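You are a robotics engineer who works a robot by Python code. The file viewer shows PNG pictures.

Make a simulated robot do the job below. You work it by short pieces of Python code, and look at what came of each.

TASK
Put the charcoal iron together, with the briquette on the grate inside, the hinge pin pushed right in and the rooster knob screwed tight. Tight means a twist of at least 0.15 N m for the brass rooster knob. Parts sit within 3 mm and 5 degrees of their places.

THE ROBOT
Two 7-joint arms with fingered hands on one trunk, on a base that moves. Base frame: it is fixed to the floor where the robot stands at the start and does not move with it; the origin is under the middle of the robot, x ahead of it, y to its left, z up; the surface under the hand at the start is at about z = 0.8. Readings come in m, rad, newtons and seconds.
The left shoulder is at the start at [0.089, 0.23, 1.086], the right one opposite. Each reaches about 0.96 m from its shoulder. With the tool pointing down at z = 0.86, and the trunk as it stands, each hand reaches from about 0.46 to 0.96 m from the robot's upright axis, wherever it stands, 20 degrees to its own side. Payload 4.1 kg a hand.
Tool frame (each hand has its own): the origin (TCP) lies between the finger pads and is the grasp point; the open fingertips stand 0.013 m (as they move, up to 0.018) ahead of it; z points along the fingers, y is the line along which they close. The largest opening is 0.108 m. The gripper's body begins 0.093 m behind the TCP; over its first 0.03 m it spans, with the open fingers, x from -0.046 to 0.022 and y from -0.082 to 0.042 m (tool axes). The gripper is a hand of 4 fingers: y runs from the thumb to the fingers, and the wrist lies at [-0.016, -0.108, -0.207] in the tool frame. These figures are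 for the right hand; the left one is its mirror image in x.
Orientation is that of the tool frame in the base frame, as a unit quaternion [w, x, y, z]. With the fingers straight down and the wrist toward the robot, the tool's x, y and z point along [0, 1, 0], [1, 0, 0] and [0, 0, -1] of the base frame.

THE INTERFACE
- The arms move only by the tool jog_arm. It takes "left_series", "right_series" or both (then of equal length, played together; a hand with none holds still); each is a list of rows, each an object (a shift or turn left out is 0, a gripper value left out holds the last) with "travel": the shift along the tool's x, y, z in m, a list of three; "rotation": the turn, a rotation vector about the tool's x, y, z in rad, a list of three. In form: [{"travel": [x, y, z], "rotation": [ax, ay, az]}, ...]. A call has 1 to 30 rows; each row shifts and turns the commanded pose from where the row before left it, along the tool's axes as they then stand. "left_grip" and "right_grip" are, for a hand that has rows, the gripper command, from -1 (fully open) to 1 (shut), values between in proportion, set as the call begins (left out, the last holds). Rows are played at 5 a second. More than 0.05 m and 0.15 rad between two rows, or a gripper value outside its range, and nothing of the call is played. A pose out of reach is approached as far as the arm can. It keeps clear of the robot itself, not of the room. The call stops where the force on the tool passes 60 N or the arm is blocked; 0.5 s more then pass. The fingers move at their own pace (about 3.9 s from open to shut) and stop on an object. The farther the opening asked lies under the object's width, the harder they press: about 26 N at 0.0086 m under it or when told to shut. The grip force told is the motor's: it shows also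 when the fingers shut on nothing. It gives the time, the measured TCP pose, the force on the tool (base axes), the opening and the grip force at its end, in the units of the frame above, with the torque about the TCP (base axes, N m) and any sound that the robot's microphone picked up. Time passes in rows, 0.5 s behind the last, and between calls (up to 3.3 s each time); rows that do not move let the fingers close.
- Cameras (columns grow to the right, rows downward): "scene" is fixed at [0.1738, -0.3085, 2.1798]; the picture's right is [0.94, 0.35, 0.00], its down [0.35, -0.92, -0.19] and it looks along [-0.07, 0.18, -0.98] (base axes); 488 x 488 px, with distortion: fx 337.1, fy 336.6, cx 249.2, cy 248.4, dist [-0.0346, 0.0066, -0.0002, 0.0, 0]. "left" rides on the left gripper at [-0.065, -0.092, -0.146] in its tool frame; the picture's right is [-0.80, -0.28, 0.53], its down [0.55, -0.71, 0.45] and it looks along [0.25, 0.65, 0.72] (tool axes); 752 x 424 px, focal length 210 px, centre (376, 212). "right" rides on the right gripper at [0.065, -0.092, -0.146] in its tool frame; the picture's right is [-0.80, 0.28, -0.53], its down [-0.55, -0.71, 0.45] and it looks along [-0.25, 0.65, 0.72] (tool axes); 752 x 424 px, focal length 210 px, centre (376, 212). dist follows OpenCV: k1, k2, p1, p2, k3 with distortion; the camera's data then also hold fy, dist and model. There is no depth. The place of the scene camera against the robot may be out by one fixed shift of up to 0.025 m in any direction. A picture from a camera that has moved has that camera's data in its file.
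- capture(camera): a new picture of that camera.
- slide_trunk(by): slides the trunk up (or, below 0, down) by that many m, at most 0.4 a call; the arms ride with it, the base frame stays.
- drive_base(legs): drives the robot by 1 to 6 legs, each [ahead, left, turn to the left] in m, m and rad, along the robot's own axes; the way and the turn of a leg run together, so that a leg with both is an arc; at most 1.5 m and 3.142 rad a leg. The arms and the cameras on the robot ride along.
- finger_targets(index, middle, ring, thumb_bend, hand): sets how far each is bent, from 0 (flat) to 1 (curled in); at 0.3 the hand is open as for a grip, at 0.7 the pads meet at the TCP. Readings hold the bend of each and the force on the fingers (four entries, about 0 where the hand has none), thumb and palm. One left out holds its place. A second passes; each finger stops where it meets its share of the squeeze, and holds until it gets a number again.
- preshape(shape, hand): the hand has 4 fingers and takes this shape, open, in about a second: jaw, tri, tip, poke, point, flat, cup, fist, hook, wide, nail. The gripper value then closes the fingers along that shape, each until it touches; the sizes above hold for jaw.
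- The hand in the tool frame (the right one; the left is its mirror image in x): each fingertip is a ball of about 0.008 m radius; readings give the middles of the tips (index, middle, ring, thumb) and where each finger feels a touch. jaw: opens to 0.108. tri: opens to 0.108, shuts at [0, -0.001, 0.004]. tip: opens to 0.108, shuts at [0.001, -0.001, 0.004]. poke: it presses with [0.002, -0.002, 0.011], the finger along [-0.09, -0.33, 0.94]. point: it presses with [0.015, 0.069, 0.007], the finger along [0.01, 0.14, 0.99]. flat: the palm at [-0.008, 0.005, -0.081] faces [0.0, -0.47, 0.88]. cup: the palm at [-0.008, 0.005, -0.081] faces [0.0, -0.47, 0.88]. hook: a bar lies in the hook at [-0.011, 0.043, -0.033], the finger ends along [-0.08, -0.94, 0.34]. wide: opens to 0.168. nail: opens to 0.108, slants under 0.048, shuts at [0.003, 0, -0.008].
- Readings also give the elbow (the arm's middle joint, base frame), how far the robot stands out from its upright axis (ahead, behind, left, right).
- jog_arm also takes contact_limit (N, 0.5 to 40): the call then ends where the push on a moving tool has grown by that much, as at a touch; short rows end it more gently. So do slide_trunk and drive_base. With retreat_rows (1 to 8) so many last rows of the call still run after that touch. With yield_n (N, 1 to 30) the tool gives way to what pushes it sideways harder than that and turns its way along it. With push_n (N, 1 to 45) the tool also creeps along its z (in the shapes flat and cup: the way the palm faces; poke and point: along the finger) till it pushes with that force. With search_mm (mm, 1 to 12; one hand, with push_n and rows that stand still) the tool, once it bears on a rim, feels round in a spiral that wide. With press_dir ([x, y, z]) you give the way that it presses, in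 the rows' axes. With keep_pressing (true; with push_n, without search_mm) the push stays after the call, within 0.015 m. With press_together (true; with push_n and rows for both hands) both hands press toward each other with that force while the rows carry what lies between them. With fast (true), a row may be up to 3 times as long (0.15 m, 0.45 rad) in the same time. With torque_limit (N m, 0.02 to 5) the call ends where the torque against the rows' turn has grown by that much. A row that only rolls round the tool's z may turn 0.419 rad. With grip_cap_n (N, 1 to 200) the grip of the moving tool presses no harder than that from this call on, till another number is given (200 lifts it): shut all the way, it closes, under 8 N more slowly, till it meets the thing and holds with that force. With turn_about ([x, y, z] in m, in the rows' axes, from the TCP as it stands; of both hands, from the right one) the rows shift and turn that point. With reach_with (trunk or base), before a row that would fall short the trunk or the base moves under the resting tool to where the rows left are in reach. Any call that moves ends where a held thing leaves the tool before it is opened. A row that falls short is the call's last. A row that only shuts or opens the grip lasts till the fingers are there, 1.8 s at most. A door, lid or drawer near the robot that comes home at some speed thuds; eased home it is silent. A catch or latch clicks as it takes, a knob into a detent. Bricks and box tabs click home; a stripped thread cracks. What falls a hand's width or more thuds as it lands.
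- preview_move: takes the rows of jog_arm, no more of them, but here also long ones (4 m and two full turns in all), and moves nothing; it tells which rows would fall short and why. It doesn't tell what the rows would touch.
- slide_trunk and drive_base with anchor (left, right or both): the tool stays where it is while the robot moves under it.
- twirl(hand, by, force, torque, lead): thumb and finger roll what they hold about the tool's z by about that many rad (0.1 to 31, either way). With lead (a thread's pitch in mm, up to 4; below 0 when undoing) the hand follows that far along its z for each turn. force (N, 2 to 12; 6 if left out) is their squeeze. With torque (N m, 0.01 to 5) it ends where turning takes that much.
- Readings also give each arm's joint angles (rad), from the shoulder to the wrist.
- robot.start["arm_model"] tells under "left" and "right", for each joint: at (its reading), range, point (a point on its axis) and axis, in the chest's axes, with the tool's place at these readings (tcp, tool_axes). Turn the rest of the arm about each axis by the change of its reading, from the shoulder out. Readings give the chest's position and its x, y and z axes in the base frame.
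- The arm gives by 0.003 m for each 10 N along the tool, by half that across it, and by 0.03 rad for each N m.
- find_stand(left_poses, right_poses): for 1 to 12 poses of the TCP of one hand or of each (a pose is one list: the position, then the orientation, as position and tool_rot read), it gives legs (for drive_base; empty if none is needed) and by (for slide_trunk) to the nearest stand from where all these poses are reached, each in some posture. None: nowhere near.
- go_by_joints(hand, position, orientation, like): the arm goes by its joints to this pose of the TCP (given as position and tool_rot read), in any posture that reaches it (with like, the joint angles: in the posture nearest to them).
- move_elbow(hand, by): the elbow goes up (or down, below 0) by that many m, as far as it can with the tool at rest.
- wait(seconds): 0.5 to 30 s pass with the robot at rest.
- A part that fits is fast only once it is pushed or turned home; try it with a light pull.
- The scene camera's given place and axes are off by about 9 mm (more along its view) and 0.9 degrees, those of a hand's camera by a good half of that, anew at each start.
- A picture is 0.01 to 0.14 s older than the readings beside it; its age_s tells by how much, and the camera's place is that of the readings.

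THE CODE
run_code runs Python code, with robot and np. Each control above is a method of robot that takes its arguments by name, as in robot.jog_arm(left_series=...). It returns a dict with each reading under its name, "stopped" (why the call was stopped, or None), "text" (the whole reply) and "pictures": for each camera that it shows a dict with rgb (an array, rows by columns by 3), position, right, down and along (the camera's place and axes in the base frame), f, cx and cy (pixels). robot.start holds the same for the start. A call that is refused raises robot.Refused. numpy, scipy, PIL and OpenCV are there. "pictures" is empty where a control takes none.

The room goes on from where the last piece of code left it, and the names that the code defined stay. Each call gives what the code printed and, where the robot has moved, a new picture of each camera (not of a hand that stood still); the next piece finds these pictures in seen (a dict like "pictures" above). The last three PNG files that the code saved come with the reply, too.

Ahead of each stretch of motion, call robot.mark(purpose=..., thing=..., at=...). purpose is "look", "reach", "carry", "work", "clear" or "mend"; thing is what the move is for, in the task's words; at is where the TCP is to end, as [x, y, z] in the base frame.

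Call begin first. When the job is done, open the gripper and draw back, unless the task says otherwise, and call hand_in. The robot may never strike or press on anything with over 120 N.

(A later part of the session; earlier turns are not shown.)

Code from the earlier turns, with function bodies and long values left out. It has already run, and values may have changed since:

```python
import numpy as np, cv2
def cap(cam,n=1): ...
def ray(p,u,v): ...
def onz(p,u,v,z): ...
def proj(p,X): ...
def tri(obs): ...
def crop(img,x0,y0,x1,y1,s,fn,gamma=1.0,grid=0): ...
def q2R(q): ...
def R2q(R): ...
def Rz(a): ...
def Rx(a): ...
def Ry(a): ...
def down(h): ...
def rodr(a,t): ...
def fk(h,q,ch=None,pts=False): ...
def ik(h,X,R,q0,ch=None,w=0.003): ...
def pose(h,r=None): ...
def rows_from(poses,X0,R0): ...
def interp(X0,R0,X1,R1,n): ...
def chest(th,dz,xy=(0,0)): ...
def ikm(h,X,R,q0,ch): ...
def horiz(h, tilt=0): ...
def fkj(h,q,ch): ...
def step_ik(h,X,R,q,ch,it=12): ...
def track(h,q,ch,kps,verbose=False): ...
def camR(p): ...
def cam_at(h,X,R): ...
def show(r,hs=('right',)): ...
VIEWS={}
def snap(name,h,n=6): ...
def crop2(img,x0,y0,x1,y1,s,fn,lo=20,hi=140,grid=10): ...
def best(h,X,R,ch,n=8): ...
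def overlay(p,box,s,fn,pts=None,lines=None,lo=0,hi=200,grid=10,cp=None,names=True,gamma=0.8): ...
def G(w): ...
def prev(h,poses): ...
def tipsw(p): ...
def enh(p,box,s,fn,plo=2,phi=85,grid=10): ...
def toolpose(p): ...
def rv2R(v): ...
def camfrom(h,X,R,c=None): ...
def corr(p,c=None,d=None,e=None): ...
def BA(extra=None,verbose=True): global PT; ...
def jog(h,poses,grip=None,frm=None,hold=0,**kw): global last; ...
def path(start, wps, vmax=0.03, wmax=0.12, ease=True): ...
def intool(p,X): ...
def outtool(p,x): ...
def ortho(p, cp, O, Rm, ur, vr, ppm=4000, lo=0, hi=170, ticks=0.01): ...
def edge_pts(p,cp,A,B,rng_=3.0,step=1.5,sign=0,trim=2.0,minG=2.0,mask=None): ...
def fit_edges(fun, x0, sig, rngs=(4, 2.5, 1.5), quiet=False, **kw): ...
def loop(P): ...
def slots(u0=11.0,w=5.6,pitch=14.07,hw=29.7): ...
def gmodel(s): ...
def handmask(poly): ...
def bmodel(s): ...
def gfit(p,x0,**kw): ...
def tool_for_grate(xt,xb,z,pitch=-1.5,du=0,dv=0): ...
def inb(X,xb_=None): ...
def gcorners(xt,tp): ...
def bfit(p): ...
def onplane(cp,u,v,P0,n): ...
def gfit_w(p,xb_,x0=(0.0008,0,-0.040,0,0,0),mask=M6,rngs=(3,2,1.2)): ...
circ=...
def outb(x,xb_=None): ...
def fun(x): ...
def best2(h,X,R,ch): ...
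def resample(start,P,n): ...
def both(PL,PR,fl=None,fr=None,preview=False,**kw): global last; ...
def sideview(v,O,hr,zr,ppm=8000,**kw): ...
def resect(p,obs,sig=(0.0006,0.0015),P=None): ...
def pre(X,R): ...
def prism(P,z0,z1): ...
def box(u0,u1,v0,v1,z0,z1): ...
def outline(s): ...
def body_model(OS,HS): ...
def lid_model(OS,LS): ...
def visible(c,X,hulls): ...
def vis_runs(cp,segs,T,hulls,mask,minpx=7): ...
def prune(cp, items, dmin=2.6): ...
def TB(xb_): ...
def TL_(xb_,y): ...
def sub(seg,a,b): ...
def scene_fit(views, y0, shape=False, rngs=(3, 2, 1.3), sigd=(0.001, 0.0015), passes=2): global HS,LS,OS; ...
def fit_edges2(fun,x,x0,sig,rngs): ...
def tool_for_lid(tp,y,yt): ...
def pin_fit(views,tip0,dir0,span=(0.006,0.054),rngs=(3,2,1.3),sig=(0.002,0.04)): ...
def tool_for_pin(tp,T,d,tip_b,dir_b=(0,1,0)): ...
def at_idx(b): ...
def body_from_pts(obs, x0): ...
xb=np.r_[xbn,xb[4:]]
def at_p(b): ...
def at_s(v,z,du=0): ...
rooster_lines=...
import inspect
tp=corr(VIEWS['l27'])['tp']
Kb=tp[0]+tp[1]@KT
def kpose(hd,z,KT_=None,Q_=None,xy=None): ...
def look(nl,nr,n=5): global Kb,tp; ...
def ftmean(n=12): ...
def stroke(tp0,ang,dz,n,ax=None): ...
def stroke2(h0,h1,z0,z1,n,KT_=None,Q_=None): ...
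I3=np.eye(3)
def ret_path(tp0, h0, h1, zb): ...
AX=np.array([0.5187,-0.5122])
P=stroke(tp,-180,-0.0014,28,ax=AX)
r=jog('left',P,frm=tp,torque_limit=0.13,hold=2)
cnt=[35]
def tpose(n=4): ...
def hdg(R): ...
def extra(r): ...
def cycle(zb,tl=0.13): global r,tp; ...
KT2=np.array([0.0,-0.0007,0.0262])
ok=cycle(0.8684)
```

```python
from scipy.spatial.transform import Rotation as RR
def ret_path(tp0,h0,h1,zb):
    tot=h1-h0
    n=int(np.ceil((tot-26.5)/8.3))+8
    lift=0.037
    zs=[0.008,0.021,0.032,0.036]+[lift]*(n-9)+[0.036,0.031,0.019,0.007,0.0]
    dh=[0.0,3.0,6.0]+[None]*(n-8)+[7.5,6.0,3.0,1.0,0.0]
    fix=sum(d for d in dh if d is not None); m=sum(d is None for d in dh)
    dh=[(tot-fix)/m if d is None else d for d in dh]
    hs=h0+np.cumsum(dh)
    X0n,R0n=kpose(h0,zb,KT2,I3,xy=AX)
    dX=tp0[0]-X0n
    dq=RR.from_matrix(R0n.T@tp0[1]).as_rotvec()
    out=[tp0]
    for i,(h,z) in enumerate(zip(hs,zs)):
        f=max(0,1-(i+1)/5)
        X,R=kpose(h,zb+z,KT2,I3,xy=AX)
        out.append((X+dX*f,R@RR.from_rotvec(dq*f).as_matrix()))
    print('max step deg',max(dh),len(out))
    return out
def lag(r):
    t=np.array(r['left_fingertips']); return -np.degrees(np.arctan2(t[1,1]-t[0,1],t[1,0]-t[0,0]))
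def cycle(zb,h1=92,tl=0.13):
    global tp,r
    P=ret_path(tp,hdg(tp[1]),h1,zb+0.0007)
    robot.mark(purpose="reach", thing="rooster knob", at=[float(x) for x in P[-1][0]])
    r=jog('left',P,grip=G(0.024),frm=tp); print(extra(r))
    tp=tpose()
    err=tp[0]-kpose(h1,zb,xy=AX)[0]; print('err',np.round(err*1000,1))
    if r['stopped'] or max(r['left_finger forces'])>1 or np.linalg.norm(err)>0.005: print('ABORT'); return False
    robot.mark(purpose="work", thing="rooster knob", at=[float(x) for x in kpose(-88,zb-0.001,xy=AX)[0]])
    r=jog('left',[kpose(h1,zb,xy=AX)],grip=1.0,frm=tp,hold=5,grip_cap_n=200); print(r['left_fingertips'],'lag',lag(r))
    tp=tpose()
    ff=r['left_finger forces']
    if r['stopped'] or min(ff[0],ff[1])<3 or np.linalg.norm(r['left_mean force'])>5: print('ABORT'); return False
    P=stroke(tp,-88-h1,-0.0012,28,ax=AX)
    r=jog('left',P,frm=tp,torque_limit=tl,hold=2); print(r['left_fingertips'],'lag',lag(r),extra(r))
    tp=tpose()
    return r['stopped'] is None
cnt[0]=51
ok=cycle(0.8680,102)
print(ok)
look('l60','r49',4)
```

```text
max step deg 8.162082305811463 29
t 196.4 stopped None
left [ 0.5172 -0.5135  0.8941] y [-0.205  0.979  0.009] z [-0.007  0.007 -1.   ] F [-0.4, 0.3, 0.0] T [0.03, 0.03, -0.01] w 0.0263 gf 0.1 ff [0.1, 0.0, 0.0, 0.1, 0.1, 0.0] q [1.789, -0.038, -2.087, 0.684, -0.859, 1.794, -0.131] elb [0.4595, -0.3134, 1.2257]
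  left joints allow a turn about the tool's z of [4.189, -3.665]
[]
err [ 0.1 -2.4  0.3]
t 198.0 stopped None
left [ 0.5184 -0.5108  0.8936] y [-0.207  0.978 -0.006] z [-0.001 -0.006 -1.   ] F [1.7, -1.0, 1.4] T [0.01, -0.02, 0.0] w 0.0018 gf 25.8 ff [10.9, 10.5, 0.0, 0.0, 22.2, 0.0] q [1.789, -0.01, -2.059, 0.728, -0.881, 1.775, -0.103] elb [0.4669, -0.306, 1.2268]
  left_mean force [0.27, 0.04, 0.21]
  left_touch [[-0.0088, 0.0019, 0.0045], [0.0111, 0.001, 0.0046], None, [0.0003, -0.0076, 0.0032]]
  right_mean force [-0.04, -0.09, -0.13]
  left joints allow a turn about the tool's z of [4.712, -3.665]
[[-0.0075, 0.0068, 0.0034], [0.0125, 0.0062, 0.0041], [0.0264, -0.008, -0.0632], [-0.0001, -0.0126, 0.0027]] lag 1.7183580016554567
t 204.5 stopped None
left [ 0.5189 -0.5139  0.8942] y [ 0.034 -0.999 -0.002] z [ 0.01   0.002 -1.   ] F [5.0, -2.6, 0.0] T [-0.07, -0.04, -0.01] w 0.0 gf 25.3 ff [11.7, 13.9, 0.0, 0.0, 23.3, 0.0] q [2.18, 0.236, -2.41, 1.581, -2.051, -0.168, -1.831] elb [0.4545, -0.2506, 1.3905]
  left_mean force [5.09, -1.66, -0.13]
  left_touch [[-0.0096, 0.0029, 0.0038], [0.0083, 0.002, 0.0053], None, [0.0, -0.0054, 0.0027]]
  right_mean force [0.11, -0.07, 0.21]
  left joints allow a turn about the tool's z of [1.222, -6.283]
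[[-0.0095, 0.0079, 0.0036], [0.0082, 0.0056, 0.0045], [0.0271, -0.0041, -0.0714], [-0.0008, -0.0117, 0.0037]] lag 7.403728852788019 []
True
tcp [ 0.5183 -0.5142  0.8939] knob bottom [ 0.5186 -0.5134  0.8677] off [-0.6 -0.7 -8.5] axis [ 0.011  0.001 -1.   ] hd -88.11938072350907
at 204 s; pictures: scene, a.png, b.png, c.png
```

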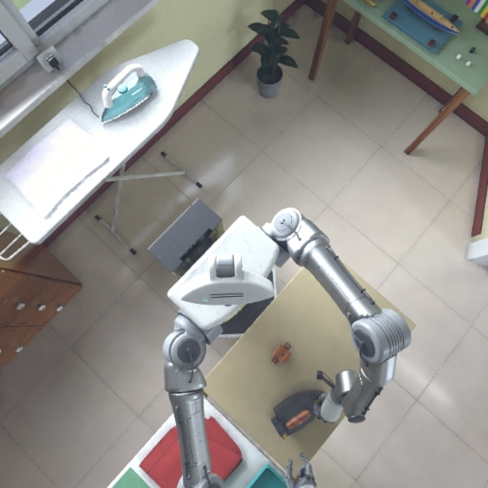

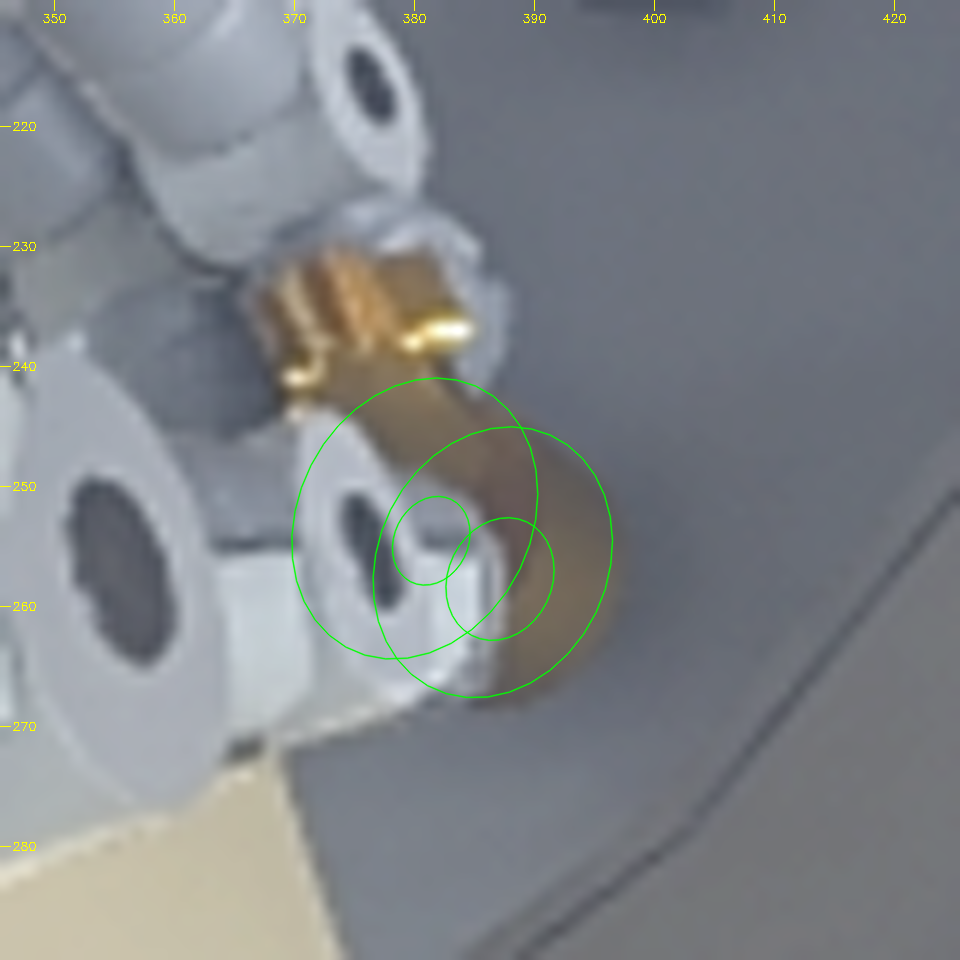

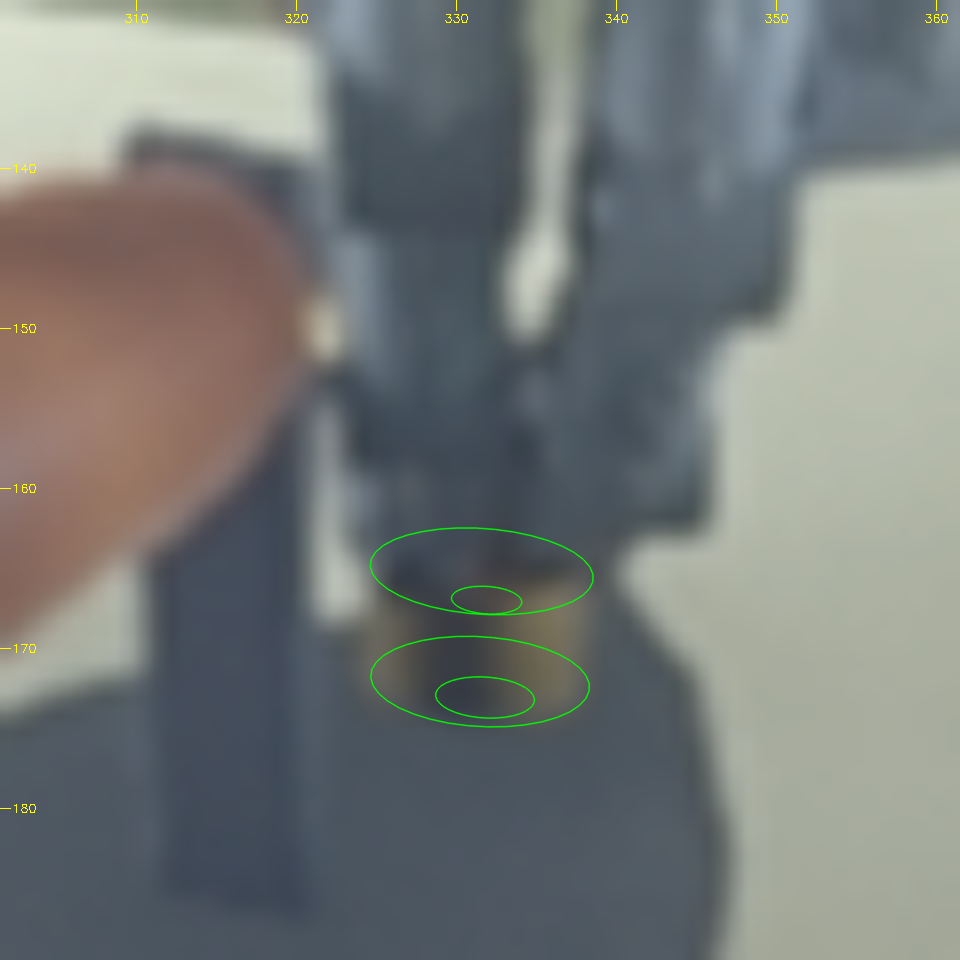

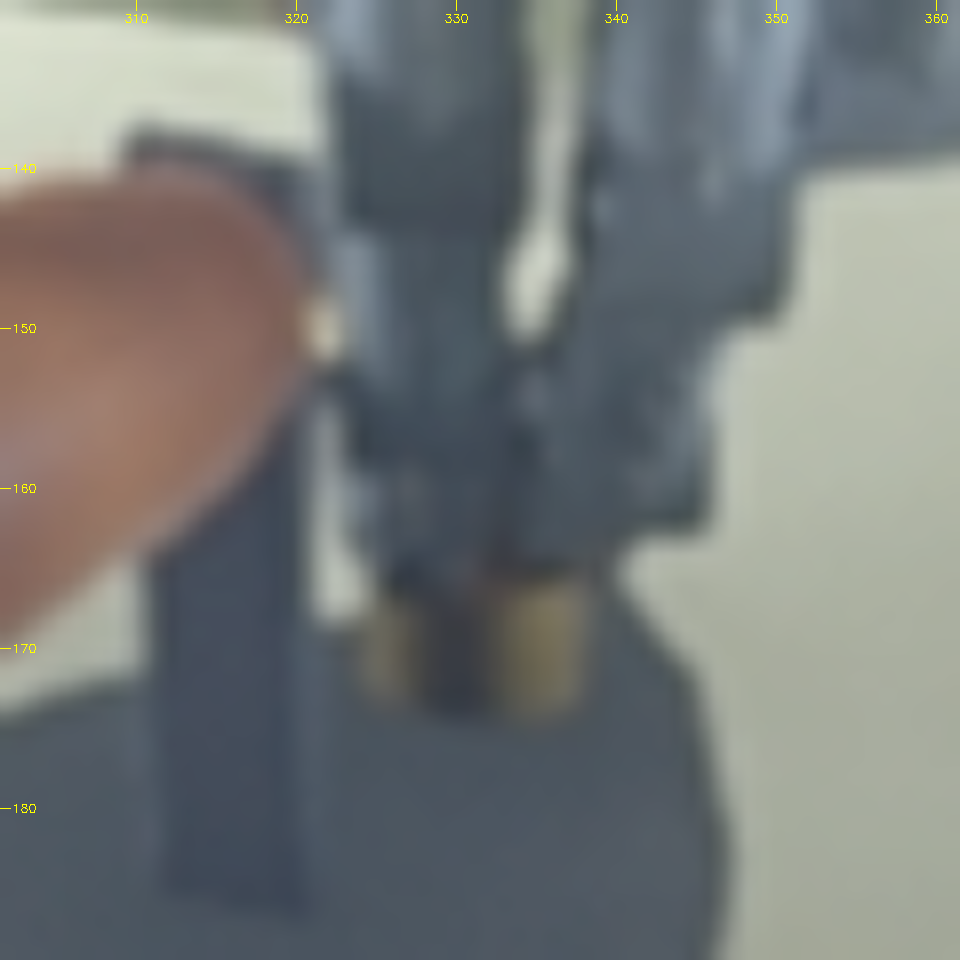

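```python
import cv2
def gray(n): return np.asarray(VIEWS[n]['rgb'],float).mean(2).astype(np.float32)
def edge_row(n,cols,r0,r1):
    im=np.asarray(VIEWS[n]['rgb'],float)
    y=(im[r0:r1,cols[0]:cols[1],0]-im[r0:r1,cols[0]:cols[1],2]).mean(1)
    lo=y[-2:].mean(); hi=y[:3].mean()
    return r0-0.5+np.clip((y-lo)/(hi-lo),-0.2,1.2).sum()
def edge_col(n,rows,c0,c1):
    g=gray(n)[rows[0]:rows[1],c0:c1].mean(0)
    lo=g[:2].mean(); hi=g[-2:].mean()
    return c1-0.5-((g-lo)/(hi-lo)).sum()
for n in ['r41','r42','r43','r44','r46','r47','r48','r49']:
    print(n, round(edge_row(n,(326,338),168,181),2), 'nose edge',round(edge_col(n,(178,190),341,355),2))
cr=corr(VIEWS['r49'])
for z in (0.8706,0.869,0.8675,0.8665,0.8655):
    c=proj(cr,circ(np.array([0.5187,-0.5122,z]),0.011,I3)); print(z,c[:,1].max())
```

```text
r41 173.96 nose edge 347.71
r42 173.23 nose edge 347.53
r43 172.89 nose edge 347.67
r44 173.35 nose edge 347.71
r46 173.01 nose edge 347.57
r47 173.44 nose edge 347.72
r48 173.77 nose edge 347.72
r49 173.85 nose edge 346.95
0.8706 172.92146836475692
0.869 173.84233642512015
0.8675 174.70123375340415
0.8665 175.27147356053382
0.8655 175.8398374998463
at 204 s; pictures: none, as the robot has not moved
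```

```python
AX=np.array([0.5180,-0.5116])
rc=[50]
def rsnap(n=6):
    nm='r%d'%rc[0]; rc[0]+=1
    snap(nm,'right',n)
    print(nm,'edge',round(edge_row(nm,(326,338),168,181),2),'nose',round(edge_col(nm,(178,190),341,355),2))
    return nm
def cycle(zb,h1=92,tl=0.13):
    global tp,r
    P=ret_path(tp,hdg(tp[1]),h1,zb+0.0007)
    robot.mark(purpose="reach", thing="rooster knob", at=[float(x) for x in P[-1][0]])
    r=jog('left',P,grip=G(0.024),frm=tp); print(extra(r))
    tp=tpose(); rsnap()
    err=tp[0]-kpose(h1,zb,xy=AX)[0]; print('err',np.round(err*1000,1))
    if r['stopped'] or max(r['left_finger forces'])>1 or np.linalg.norm(err)>0.005: print('ABORT'); return False
    robot.mark(purpose="work", thing="rooster knob", at=[float(x) for x in kpose(-88,zb-0.001,xy=AX)[0]])
    r=jog('left',[kpose(h1,zb,xy=AX)],grip=1.0,frm=tp,hold=5,grip_cap_n=200); print(r['left_fingertips'],'lag',lag(r))
    tp=tpose()
    ff=r['left_finger forces']
    if r['stopped'] or min(ff[0],ff[1])<3 or np.linalg.norm(r['left_mean force'])>5: print('ABORT'); return False
    P=stroke(tp,-88-h1,-0.001,28,ax=AX)
    r=jog('left',P,frm=tp,torque_limit=tl,hold=2); print(r['left_fingertips'],'lag',lag(r),extra(r))
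    tp=tpose(); rsnap()
    return r['stopped'] is None
cnt[0]=61
ok=cycle(0.8676,98)
print(ok)
look('l70','r70',4)
overlay(VIEWS['r50'],(302,130,362,190),16,'b.png',[],[],hi=255)
```

```text
max step deg 7.980969036175454 29
t 212.5 stopped None
left [ 0.5169 -0.5103  0.8958] y [-0.142  0.99   0.002] z [-0.002  0.002 -1.   ] F [0.0, 0.0, -0.1] T [0.0, 0.01, -0.01] w 0.0261 gf 0.0 ff [0.1, 0.1, 0.0, 0.1, 0.0, 0.0] q [1.817, -0.021, -2.094, 0.752, -0.873, 1.758, -0.154] elb [0.4602, -0.3131, 1.2367]
  left joints allow a turn about the tool's z of [4.712, -3.84]
[]
r50 edge 174.9 nose 347.2
err [-1.   0.   1.9]
t 214.2 stopped None
left [ 0.5179 -0.511   0.893 ] y [-0.14   0.99   0.002] z [-0.     0.002 -1.   ] F [-2.5, 1.9, -0.9] T [0.07, 0.05, 0.0] w 0.0032 gf 25.6 ff [11.5, 15.0, 0.1, 0.1, 24.6, 0.1] q [1.791, -0.023, -2.054, 0.735, -0.922, 1.775, -0.148] elb [0.4647, -0.3107, 1.2267]
  left_mean force [-0.29, 0.6, 0.35]
  left_touch [[-0.0091, 0.0024, 0.004], [0.0086, 0.0019, 0.0034], None, [-0.0002, -0.0068, 0.0015]]
  right_mean force [-0.04, -0.19, -0.13]
  left joints allow a turn about the tool's z of [4.712, -3.84]
[[-0.0085, 0.0066, 0.0037], [0.0085, 0.007, 0.0036], [0.0276, -0.0067, -0.0641], [-0.0003, -0.0109, 0.0016]] lag -1.347887280198599
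t 220.7 stopped None
left [ 0.5187 -0.511   0.8927] y [ 0.026 -1.     0.01 ] z [ 0.002 -0.01  -1.   ] F [3.7, 2.7, -0.8] T [-0.06, 0.09, -0.01] w 0.003 gf 26.2 ff [16.6, 7.1, 0.0, 0.0, 20.6, 0.0] q [2.157, 0.26, -2.393, 1.587, -2.063, -0.161, -1.848] elb [0.4671, -0.2438, 1.3923]
  left_mean force [3.02, 2.01, -0.09]
  left_touch [[-0.0066, 0.0029, 0.0053], [0.0102, 0.0004, -0.0013], None, [-0.002, -0.0046, 0.0024]]
  right_mean force [0.14, 0.08, 0.23]
  left joints allow a turn about the tool's z of [1.396, -6.283]
[[-0.0082, 0.0075, 0.0041], [0.0139, 0.0023, 0.0029], [0.0268, -0.0044, -0.0715], [-0.0017, -0.0104, 0.0018]] lag 13.240519915187203 []
r51 edge 173.77 nose 345.16
True
tcp [ 0.5178 -0.5113  0.892 ] knob bottom [ 0.5179 -0.5109  0.8658] off [ -1.3   1.8 -10.4] axis [ 0.003 -0.012 -1.   ] hd -88.48472684607201
at 221 s; pictures: scene, left, a.png, c.png, b.png
```

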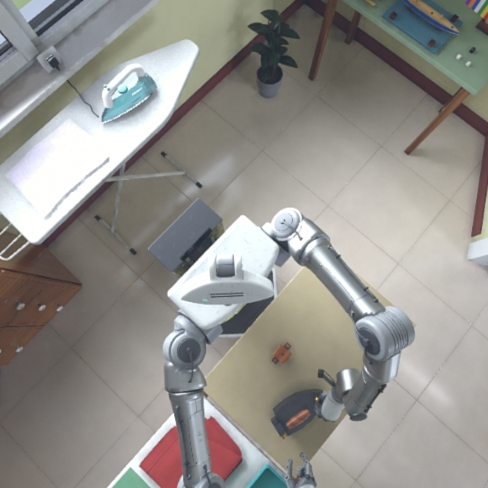

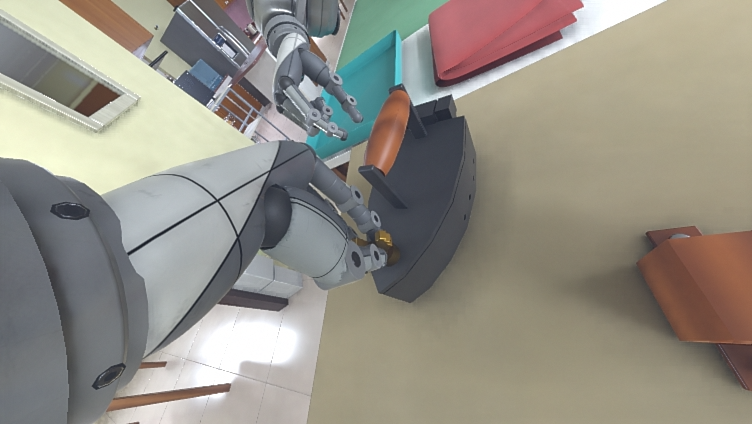

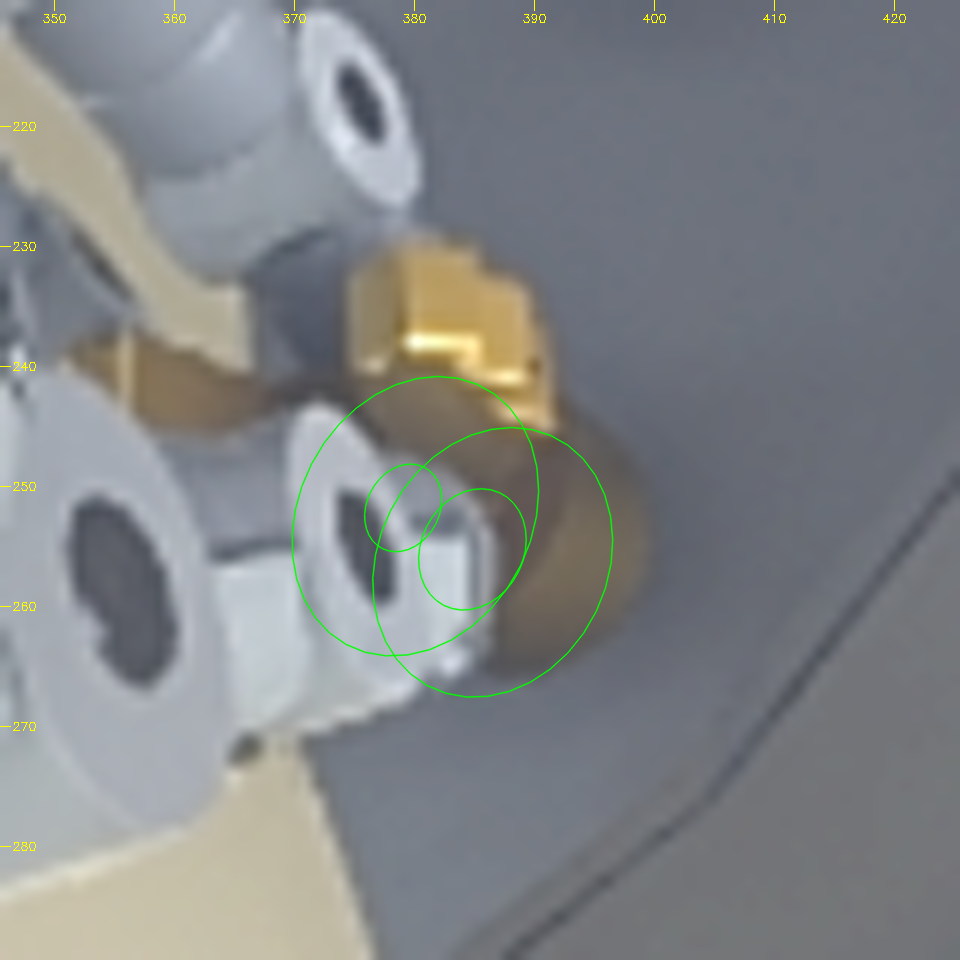

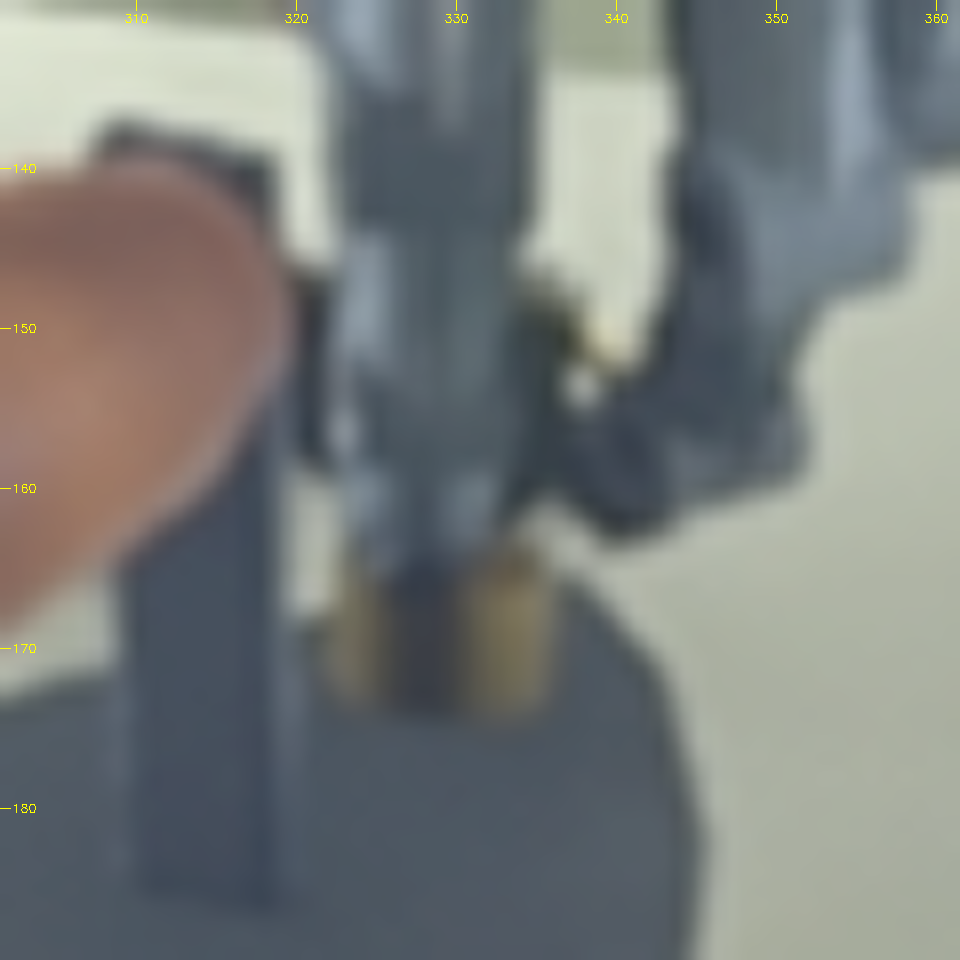

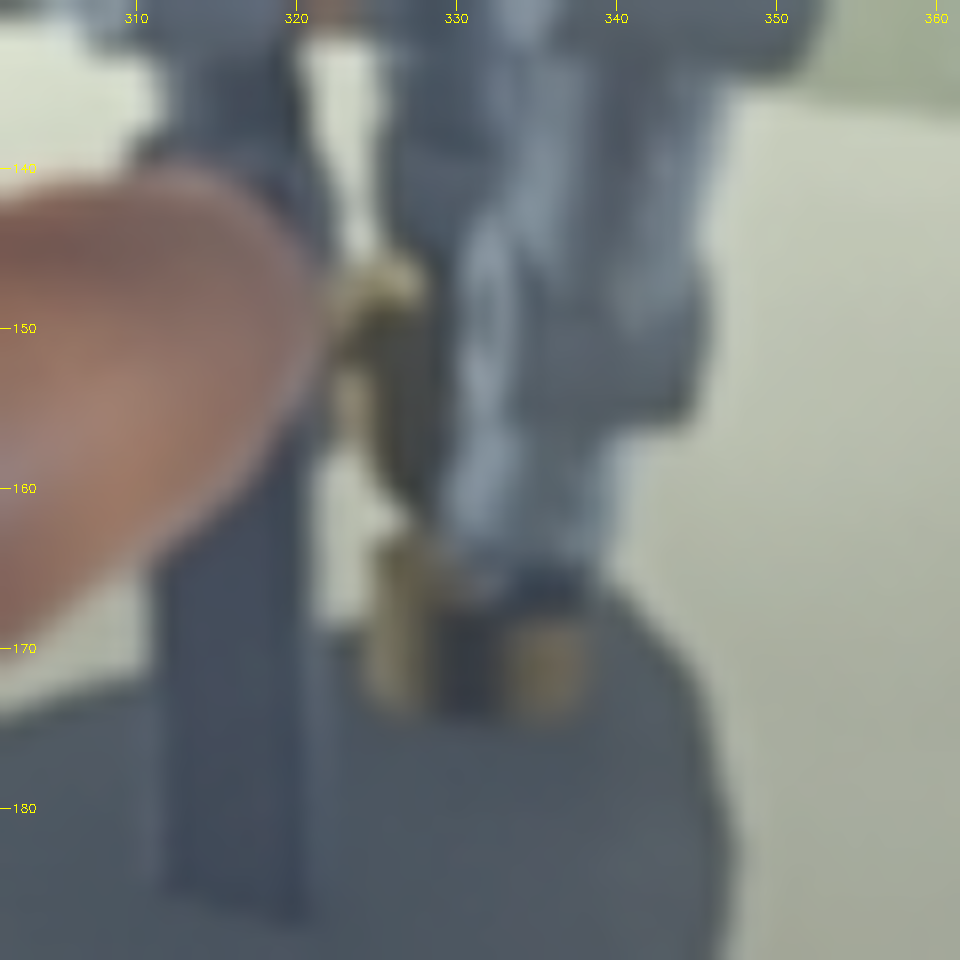

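```python
cl=corr(VIEWS['l70']); cr=corr(VIEWS['r70'])
pl=np.ravel(proj(cl,Kb))
k=tri([(cl,pl[0]+3.4,pl[1]-1.6),(cr,329.3,171.9)]); print(k, tp[1].T@(k[0]-tp[0]))
L=rooster_lines(k[0],-88.5-90-10)
overlay(VIEWS['l70'],(336,200,426,290),11,'a.png',[],L)
overlay(VIEWS['r70'],(302,130,362,190),16,'b.png',[],L,hi=255)
print(xb)
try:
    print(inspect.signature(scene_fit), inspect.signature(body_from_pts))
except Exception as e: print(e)
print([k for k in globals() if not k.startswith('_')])
```

```text
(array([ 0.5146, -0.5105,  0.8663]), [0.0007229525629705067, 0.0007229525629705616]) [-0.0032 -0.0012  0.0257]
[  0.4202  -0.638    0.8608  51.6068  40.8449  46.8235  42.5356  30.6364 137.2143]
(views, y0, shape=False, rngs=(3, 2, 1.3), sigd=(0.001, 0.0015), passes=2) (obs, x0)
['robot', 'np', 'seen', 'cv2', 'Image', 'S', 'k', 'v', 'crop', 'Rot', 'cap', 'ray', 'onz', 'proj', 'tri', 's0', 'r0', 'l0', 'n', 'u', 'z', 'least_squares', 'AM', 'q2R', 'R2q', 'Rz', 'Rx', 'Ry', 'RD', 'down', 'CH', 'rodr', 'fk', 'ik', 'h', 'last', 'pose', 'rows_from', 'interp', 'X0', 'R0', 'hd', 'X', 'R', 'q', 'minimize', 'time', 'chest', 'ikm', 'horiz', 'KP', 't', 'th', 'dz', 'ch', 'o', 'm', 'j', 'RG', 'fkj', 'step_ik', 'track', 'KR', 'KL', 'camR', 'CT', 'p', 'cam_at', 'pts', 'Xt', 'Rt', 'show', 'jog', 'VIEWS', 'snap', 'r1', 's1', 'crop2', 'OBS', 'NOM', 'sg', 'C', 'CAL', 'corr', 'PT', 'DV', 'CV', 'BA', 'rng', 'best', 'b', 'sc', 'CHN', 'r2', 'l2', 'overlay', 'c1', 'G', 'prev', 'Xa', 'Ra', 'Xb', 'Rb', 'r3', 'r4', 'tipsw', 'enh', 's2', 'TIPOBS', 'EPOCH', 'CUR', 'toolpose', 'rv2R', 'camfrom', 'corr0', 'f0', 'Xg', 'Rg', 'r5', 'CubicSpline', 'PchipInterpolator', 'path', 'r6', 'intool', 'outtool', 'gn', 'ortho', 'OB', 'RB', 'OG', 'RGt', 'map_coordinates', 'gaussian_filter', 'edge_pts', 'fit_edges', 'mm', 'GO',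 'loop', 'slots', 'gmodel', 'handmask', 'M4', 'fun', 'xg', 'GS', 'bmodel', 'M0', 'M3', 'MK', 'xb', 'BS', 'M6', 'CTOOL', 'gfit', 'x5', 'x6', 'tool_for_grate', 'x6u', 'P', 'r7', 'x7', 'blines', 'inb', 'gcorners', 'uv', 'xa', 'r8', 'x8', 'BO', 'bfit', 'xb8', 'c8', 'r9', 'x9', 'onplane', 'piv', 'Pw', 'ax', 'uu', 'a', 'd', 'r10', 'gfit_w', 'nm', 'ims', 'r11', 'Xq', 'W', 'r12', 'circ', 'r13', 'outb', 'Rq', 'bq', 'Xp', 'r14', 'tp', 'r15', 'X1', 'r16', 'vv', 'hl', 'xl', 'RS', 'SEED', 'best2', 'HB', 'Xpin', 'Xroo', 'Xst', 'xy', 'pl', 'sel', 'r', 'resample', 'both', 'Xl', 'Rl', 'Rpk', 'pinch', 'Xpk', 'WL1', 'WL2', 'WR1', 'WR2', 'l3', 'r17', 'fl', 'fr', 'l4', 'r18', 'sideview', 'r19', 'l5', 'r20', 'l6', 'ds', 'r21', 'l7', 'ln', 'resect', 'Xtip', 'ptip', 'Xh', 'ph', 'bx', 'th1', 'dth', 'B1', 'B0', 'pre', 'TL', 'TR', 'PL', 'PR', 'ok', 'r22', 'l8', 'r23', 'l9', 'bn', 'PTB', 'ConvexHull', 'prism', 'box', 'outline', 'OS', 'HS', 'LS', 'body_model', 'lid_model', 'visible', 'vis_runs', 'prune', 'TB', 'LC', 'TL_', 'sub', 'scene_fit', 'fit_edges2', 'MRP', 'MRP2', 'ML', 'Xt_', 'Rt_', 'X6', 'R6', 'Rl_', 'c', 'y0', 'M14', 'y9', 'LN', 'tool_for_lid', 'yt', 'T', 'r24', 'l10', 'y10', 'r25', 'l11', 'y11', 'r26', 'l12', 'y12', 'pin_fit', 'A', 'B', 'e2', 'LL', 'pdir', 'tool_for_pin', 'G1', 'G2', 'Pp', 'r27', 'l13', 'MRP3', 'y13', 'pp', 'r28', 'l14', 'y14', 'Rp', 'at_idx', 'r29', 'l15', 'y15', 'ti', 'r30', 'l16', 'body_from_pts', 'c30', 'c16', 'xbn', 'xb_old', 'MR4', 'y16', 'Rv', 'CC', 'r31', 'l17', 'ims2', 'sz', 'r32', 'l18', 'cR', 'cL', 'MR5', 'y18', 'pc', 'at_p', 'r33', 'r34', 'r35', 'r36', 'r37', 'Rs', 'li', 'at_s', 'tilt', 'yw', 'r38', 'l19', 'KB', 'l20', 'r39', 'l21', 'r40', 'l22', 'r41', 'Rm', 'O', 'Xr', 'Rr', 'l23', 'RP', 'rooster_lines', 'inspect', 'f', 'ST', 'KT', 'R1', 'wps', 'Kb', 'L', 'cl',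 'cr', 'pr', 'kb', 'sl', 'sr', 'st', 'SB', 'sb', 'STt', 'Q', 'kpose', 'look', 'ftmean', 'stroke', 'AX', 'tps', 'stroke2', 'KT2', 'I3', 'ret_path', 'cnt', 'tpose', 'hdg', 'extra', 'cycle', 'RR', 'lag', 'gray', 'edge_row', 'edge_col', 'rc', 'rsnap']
at 221 s; pictures: a.png, b.png
```

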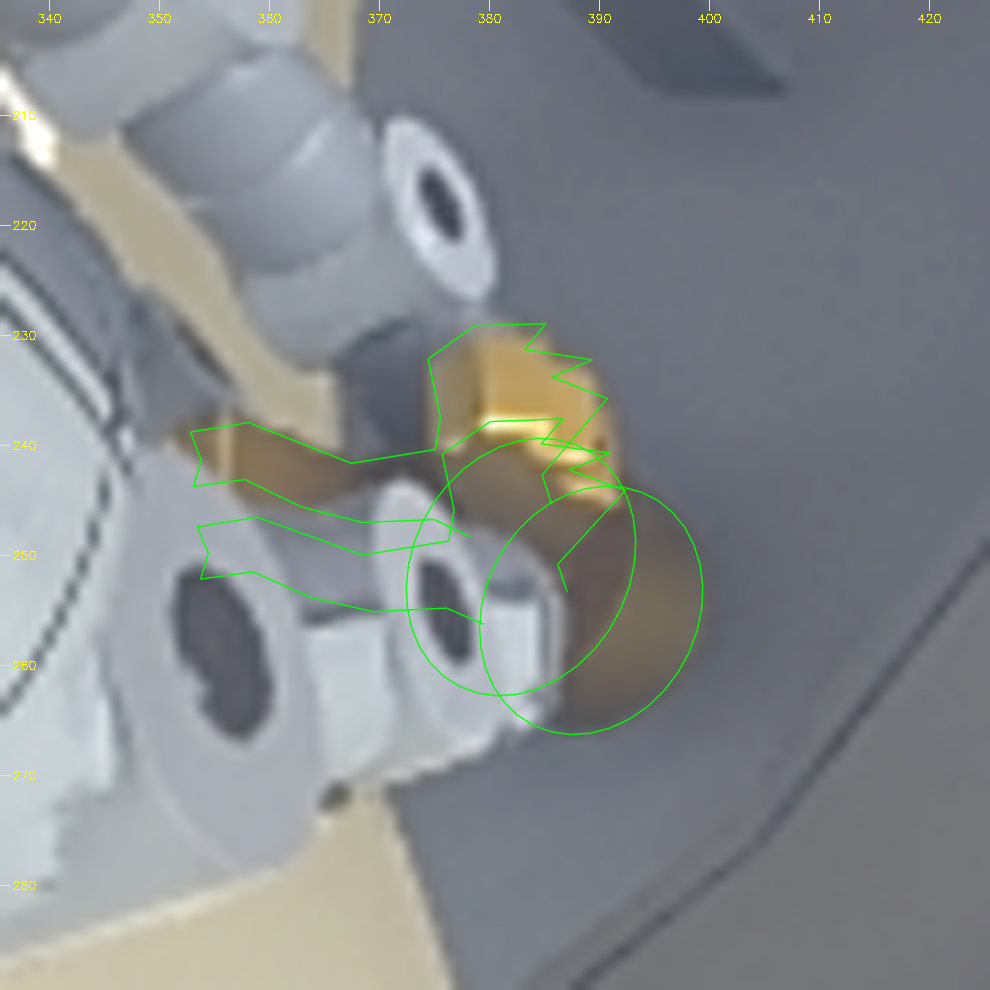

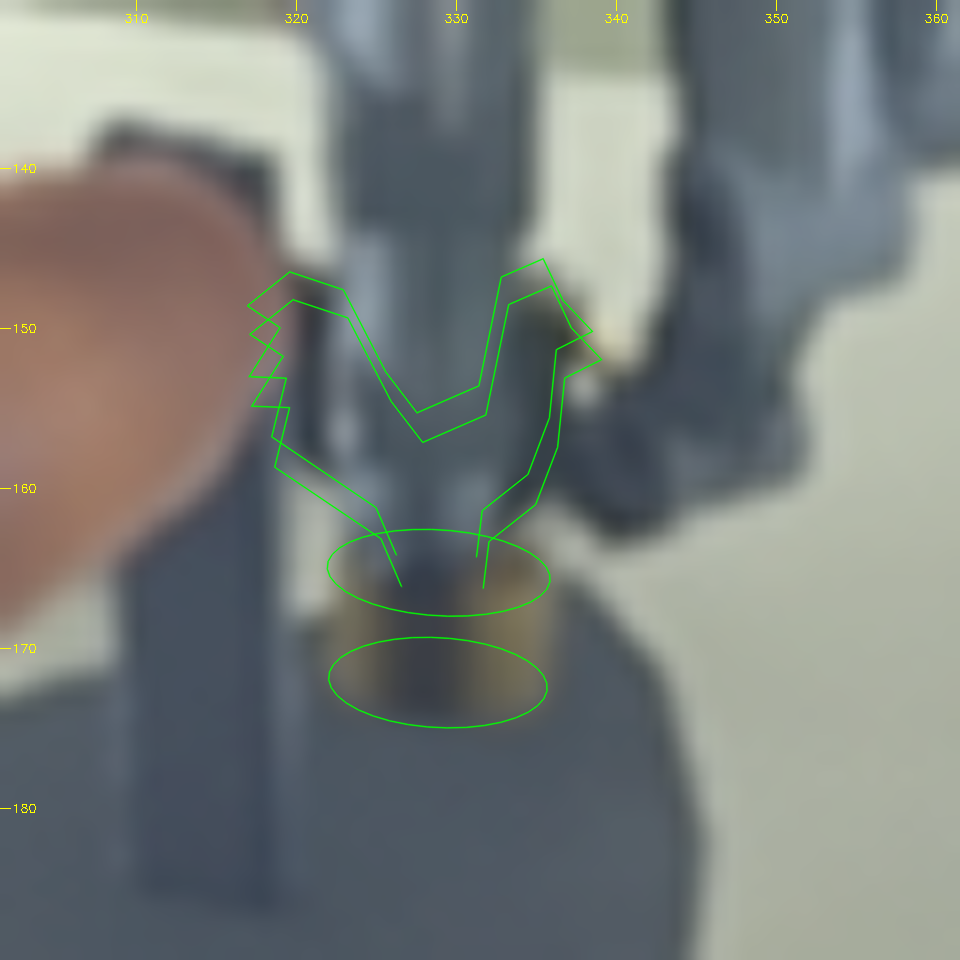

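```python
AX=np.array([0.5148,-0.5101])
STt=np.array([0.5150,-0.5103,0.8762])
def cycle(zb,h1=92,tl=0.13,cap=20,h2=-86):
    global tp,r
    P=ret_path(tp,hdg(tp[1]),h1,zb+0.0003)
    robot.mark(purpose="reach", thing="rooster knob", at=[float(x) for x in P[-1][0]])
    r=jog('left',P,grip=G(0.023),frm=tp); print(extra(r))
    tp=tpose(); rsnap()
    err=tp[0]-kpose(h1,zb,xy=AX)[0]; print('err',np.round(err*1000,1))
    if r['stopped'] or max(r['left_finger forces'])>1 or np.linalg.norm(err)>0.005: print('ABORT'); return False
    robot.mark(purpose="work", thing="rooster knob", at=[float(x) for x in kpose(h2,zb-0.001,xy=AX)[0]])
    r=jog('left',[kpose(h1,zb,xy=AX)],grip=1.0,frm=tp,hold=5,grip_cap_n=cap); print(r['left_fingertips'],'lag',lag(r))
    tp=tpose(); print(tp[0])
    ff=r['left_finger forces']
    if r['stopped'] or min(ff[0],ff[1])<3 or np.linalg.norm(r['left_mean force'])>5: print('ABORT'); return False
    P=stroke(tp,h2-h1,-0.0008,28,ax=AX)
    r=jog('left',P,frm=tp,torque_limit=tl,hold=2); print(r['left_fingertips'],'lag',lag(r),extra(r))
    tp=tpose(); rsnap()
    return r['stopped'] is None
KT2=np.array([-0.002,-0.001,0.0275]); KT=KT2
cnt[0]=71
ok=cycle(0.8668,82)
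print(ok)
look('l80','r80',4)
```

```text
max step deg 7.999151491448446 27
t 228.5 stopped None
left [ 0.5125 -0.5095  0.8957] y [0.13  0.992 0.006] z [ 0.004  0.006 -1.   ] F [0.4, 1.4, 0.7] T [-0.01, -0.03, -0.06] w 0.0233 gf 0.0 ff [0.1, 1.0, 0.0, 0.1, 0.0, 0.1] q [1.876, -0.019, -2.094, 0.874, -0.979, 1.684, -0.309] elb [0.4531, -0.3164, 1.255]
  left_touch [None, [0.0088, 0.014, 0.0033], None, None]
  left joints allow a turn about the tool's z of [4.363, -4.014]
[]
r52 edge 174.06 nose 344.8
err [ 0.1 -0.7  1.5]
t 230.2 stopped None
left [ 0.5127 -0.5086  0.8943] y [ 0.142  0.99  -0.004] z [-0.002 -0.004 -1.   ] F [-2.8, 0.3, 0.5] T [-0.01, -0.01, 0.02] w 0.008 gf 19.8 ff [8.5, 7.3, 0.0, 0.0, 13.9, 0.1] q [1.876, -0.009, -2.089, 0.894, -0.984, 1.667, -0.309] elb [0.4563, -0.3116, 1.2585]
  left_mean force [-0.65, 0.08, 0.16]
  left_touch [[-0.0068, 0.0005, 0.0043], [0.0099, 0.0103, 0.0014], None, [-0.0024, -0.0069, 0.0014]]
  right_mean force [0.07, 0.11, -0.13]
  left joints allow a turn about the tool's z of [4.363, -4.189]
[[-0.0095, 0.006, 0.0044], [0.0106, 0.015, 0.0042], [0.027, -0.0069, -0.0659], [-0.0016, -0.0106, 0.0029]] lag -24.12098311944258
[ 0.5126 -0.5092  0.8941]
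t 236.7 stopped None
left [ 0.5163 -0.5097  0.8936] y [ 0.072 -0.997 -0.004] z [ 0.002  0.004 -1.   ] F [-2.8, -1.1, -0.6] T [-0.03, 0.02, 0.02] w 0.0071 gf 19.5 ff [11.4, 5.1, 0.0, 0.1, 14.8, 0.0] q [2.161, 0.265, -2.367, 1.606, -2.133, -0.101, -1.745] elb [0.4642, -0.2418, 1.3939]
  left_mean force [-2.06, -1.9, -0.26]
  left_touch [[-0.0094, 0.0024, 0.0037], [0.0119, 0.0076, 0.0032], None, [-0.0034, -0.0039, 0.0016]]
  right_mean force [0.1, -0.02, 0.17]
  left joints allow a turn about the tool's z of [1.396, -6.283]
[[-0.0108, 0.0058, 0.0039], [0.009, 0.0127, 0.003], [0.0267, -0.0043, -0.0713], [-0.0018, -0.0108, 0.0018]] lag -19.212671817185633 []
r53 edge 173.98 nose 345.5
True
tcp [ 0.5166 -0.5106  0.8938] knob bottom [ 0.5146 -0.5097  0.8663] off [-0.4  0.6 -9.9] axis [ 0.003  0.004 -1.   ] hd -85.93845727020911
at 237 s; pictures: scene, left, a.png, b.png, c.png
```

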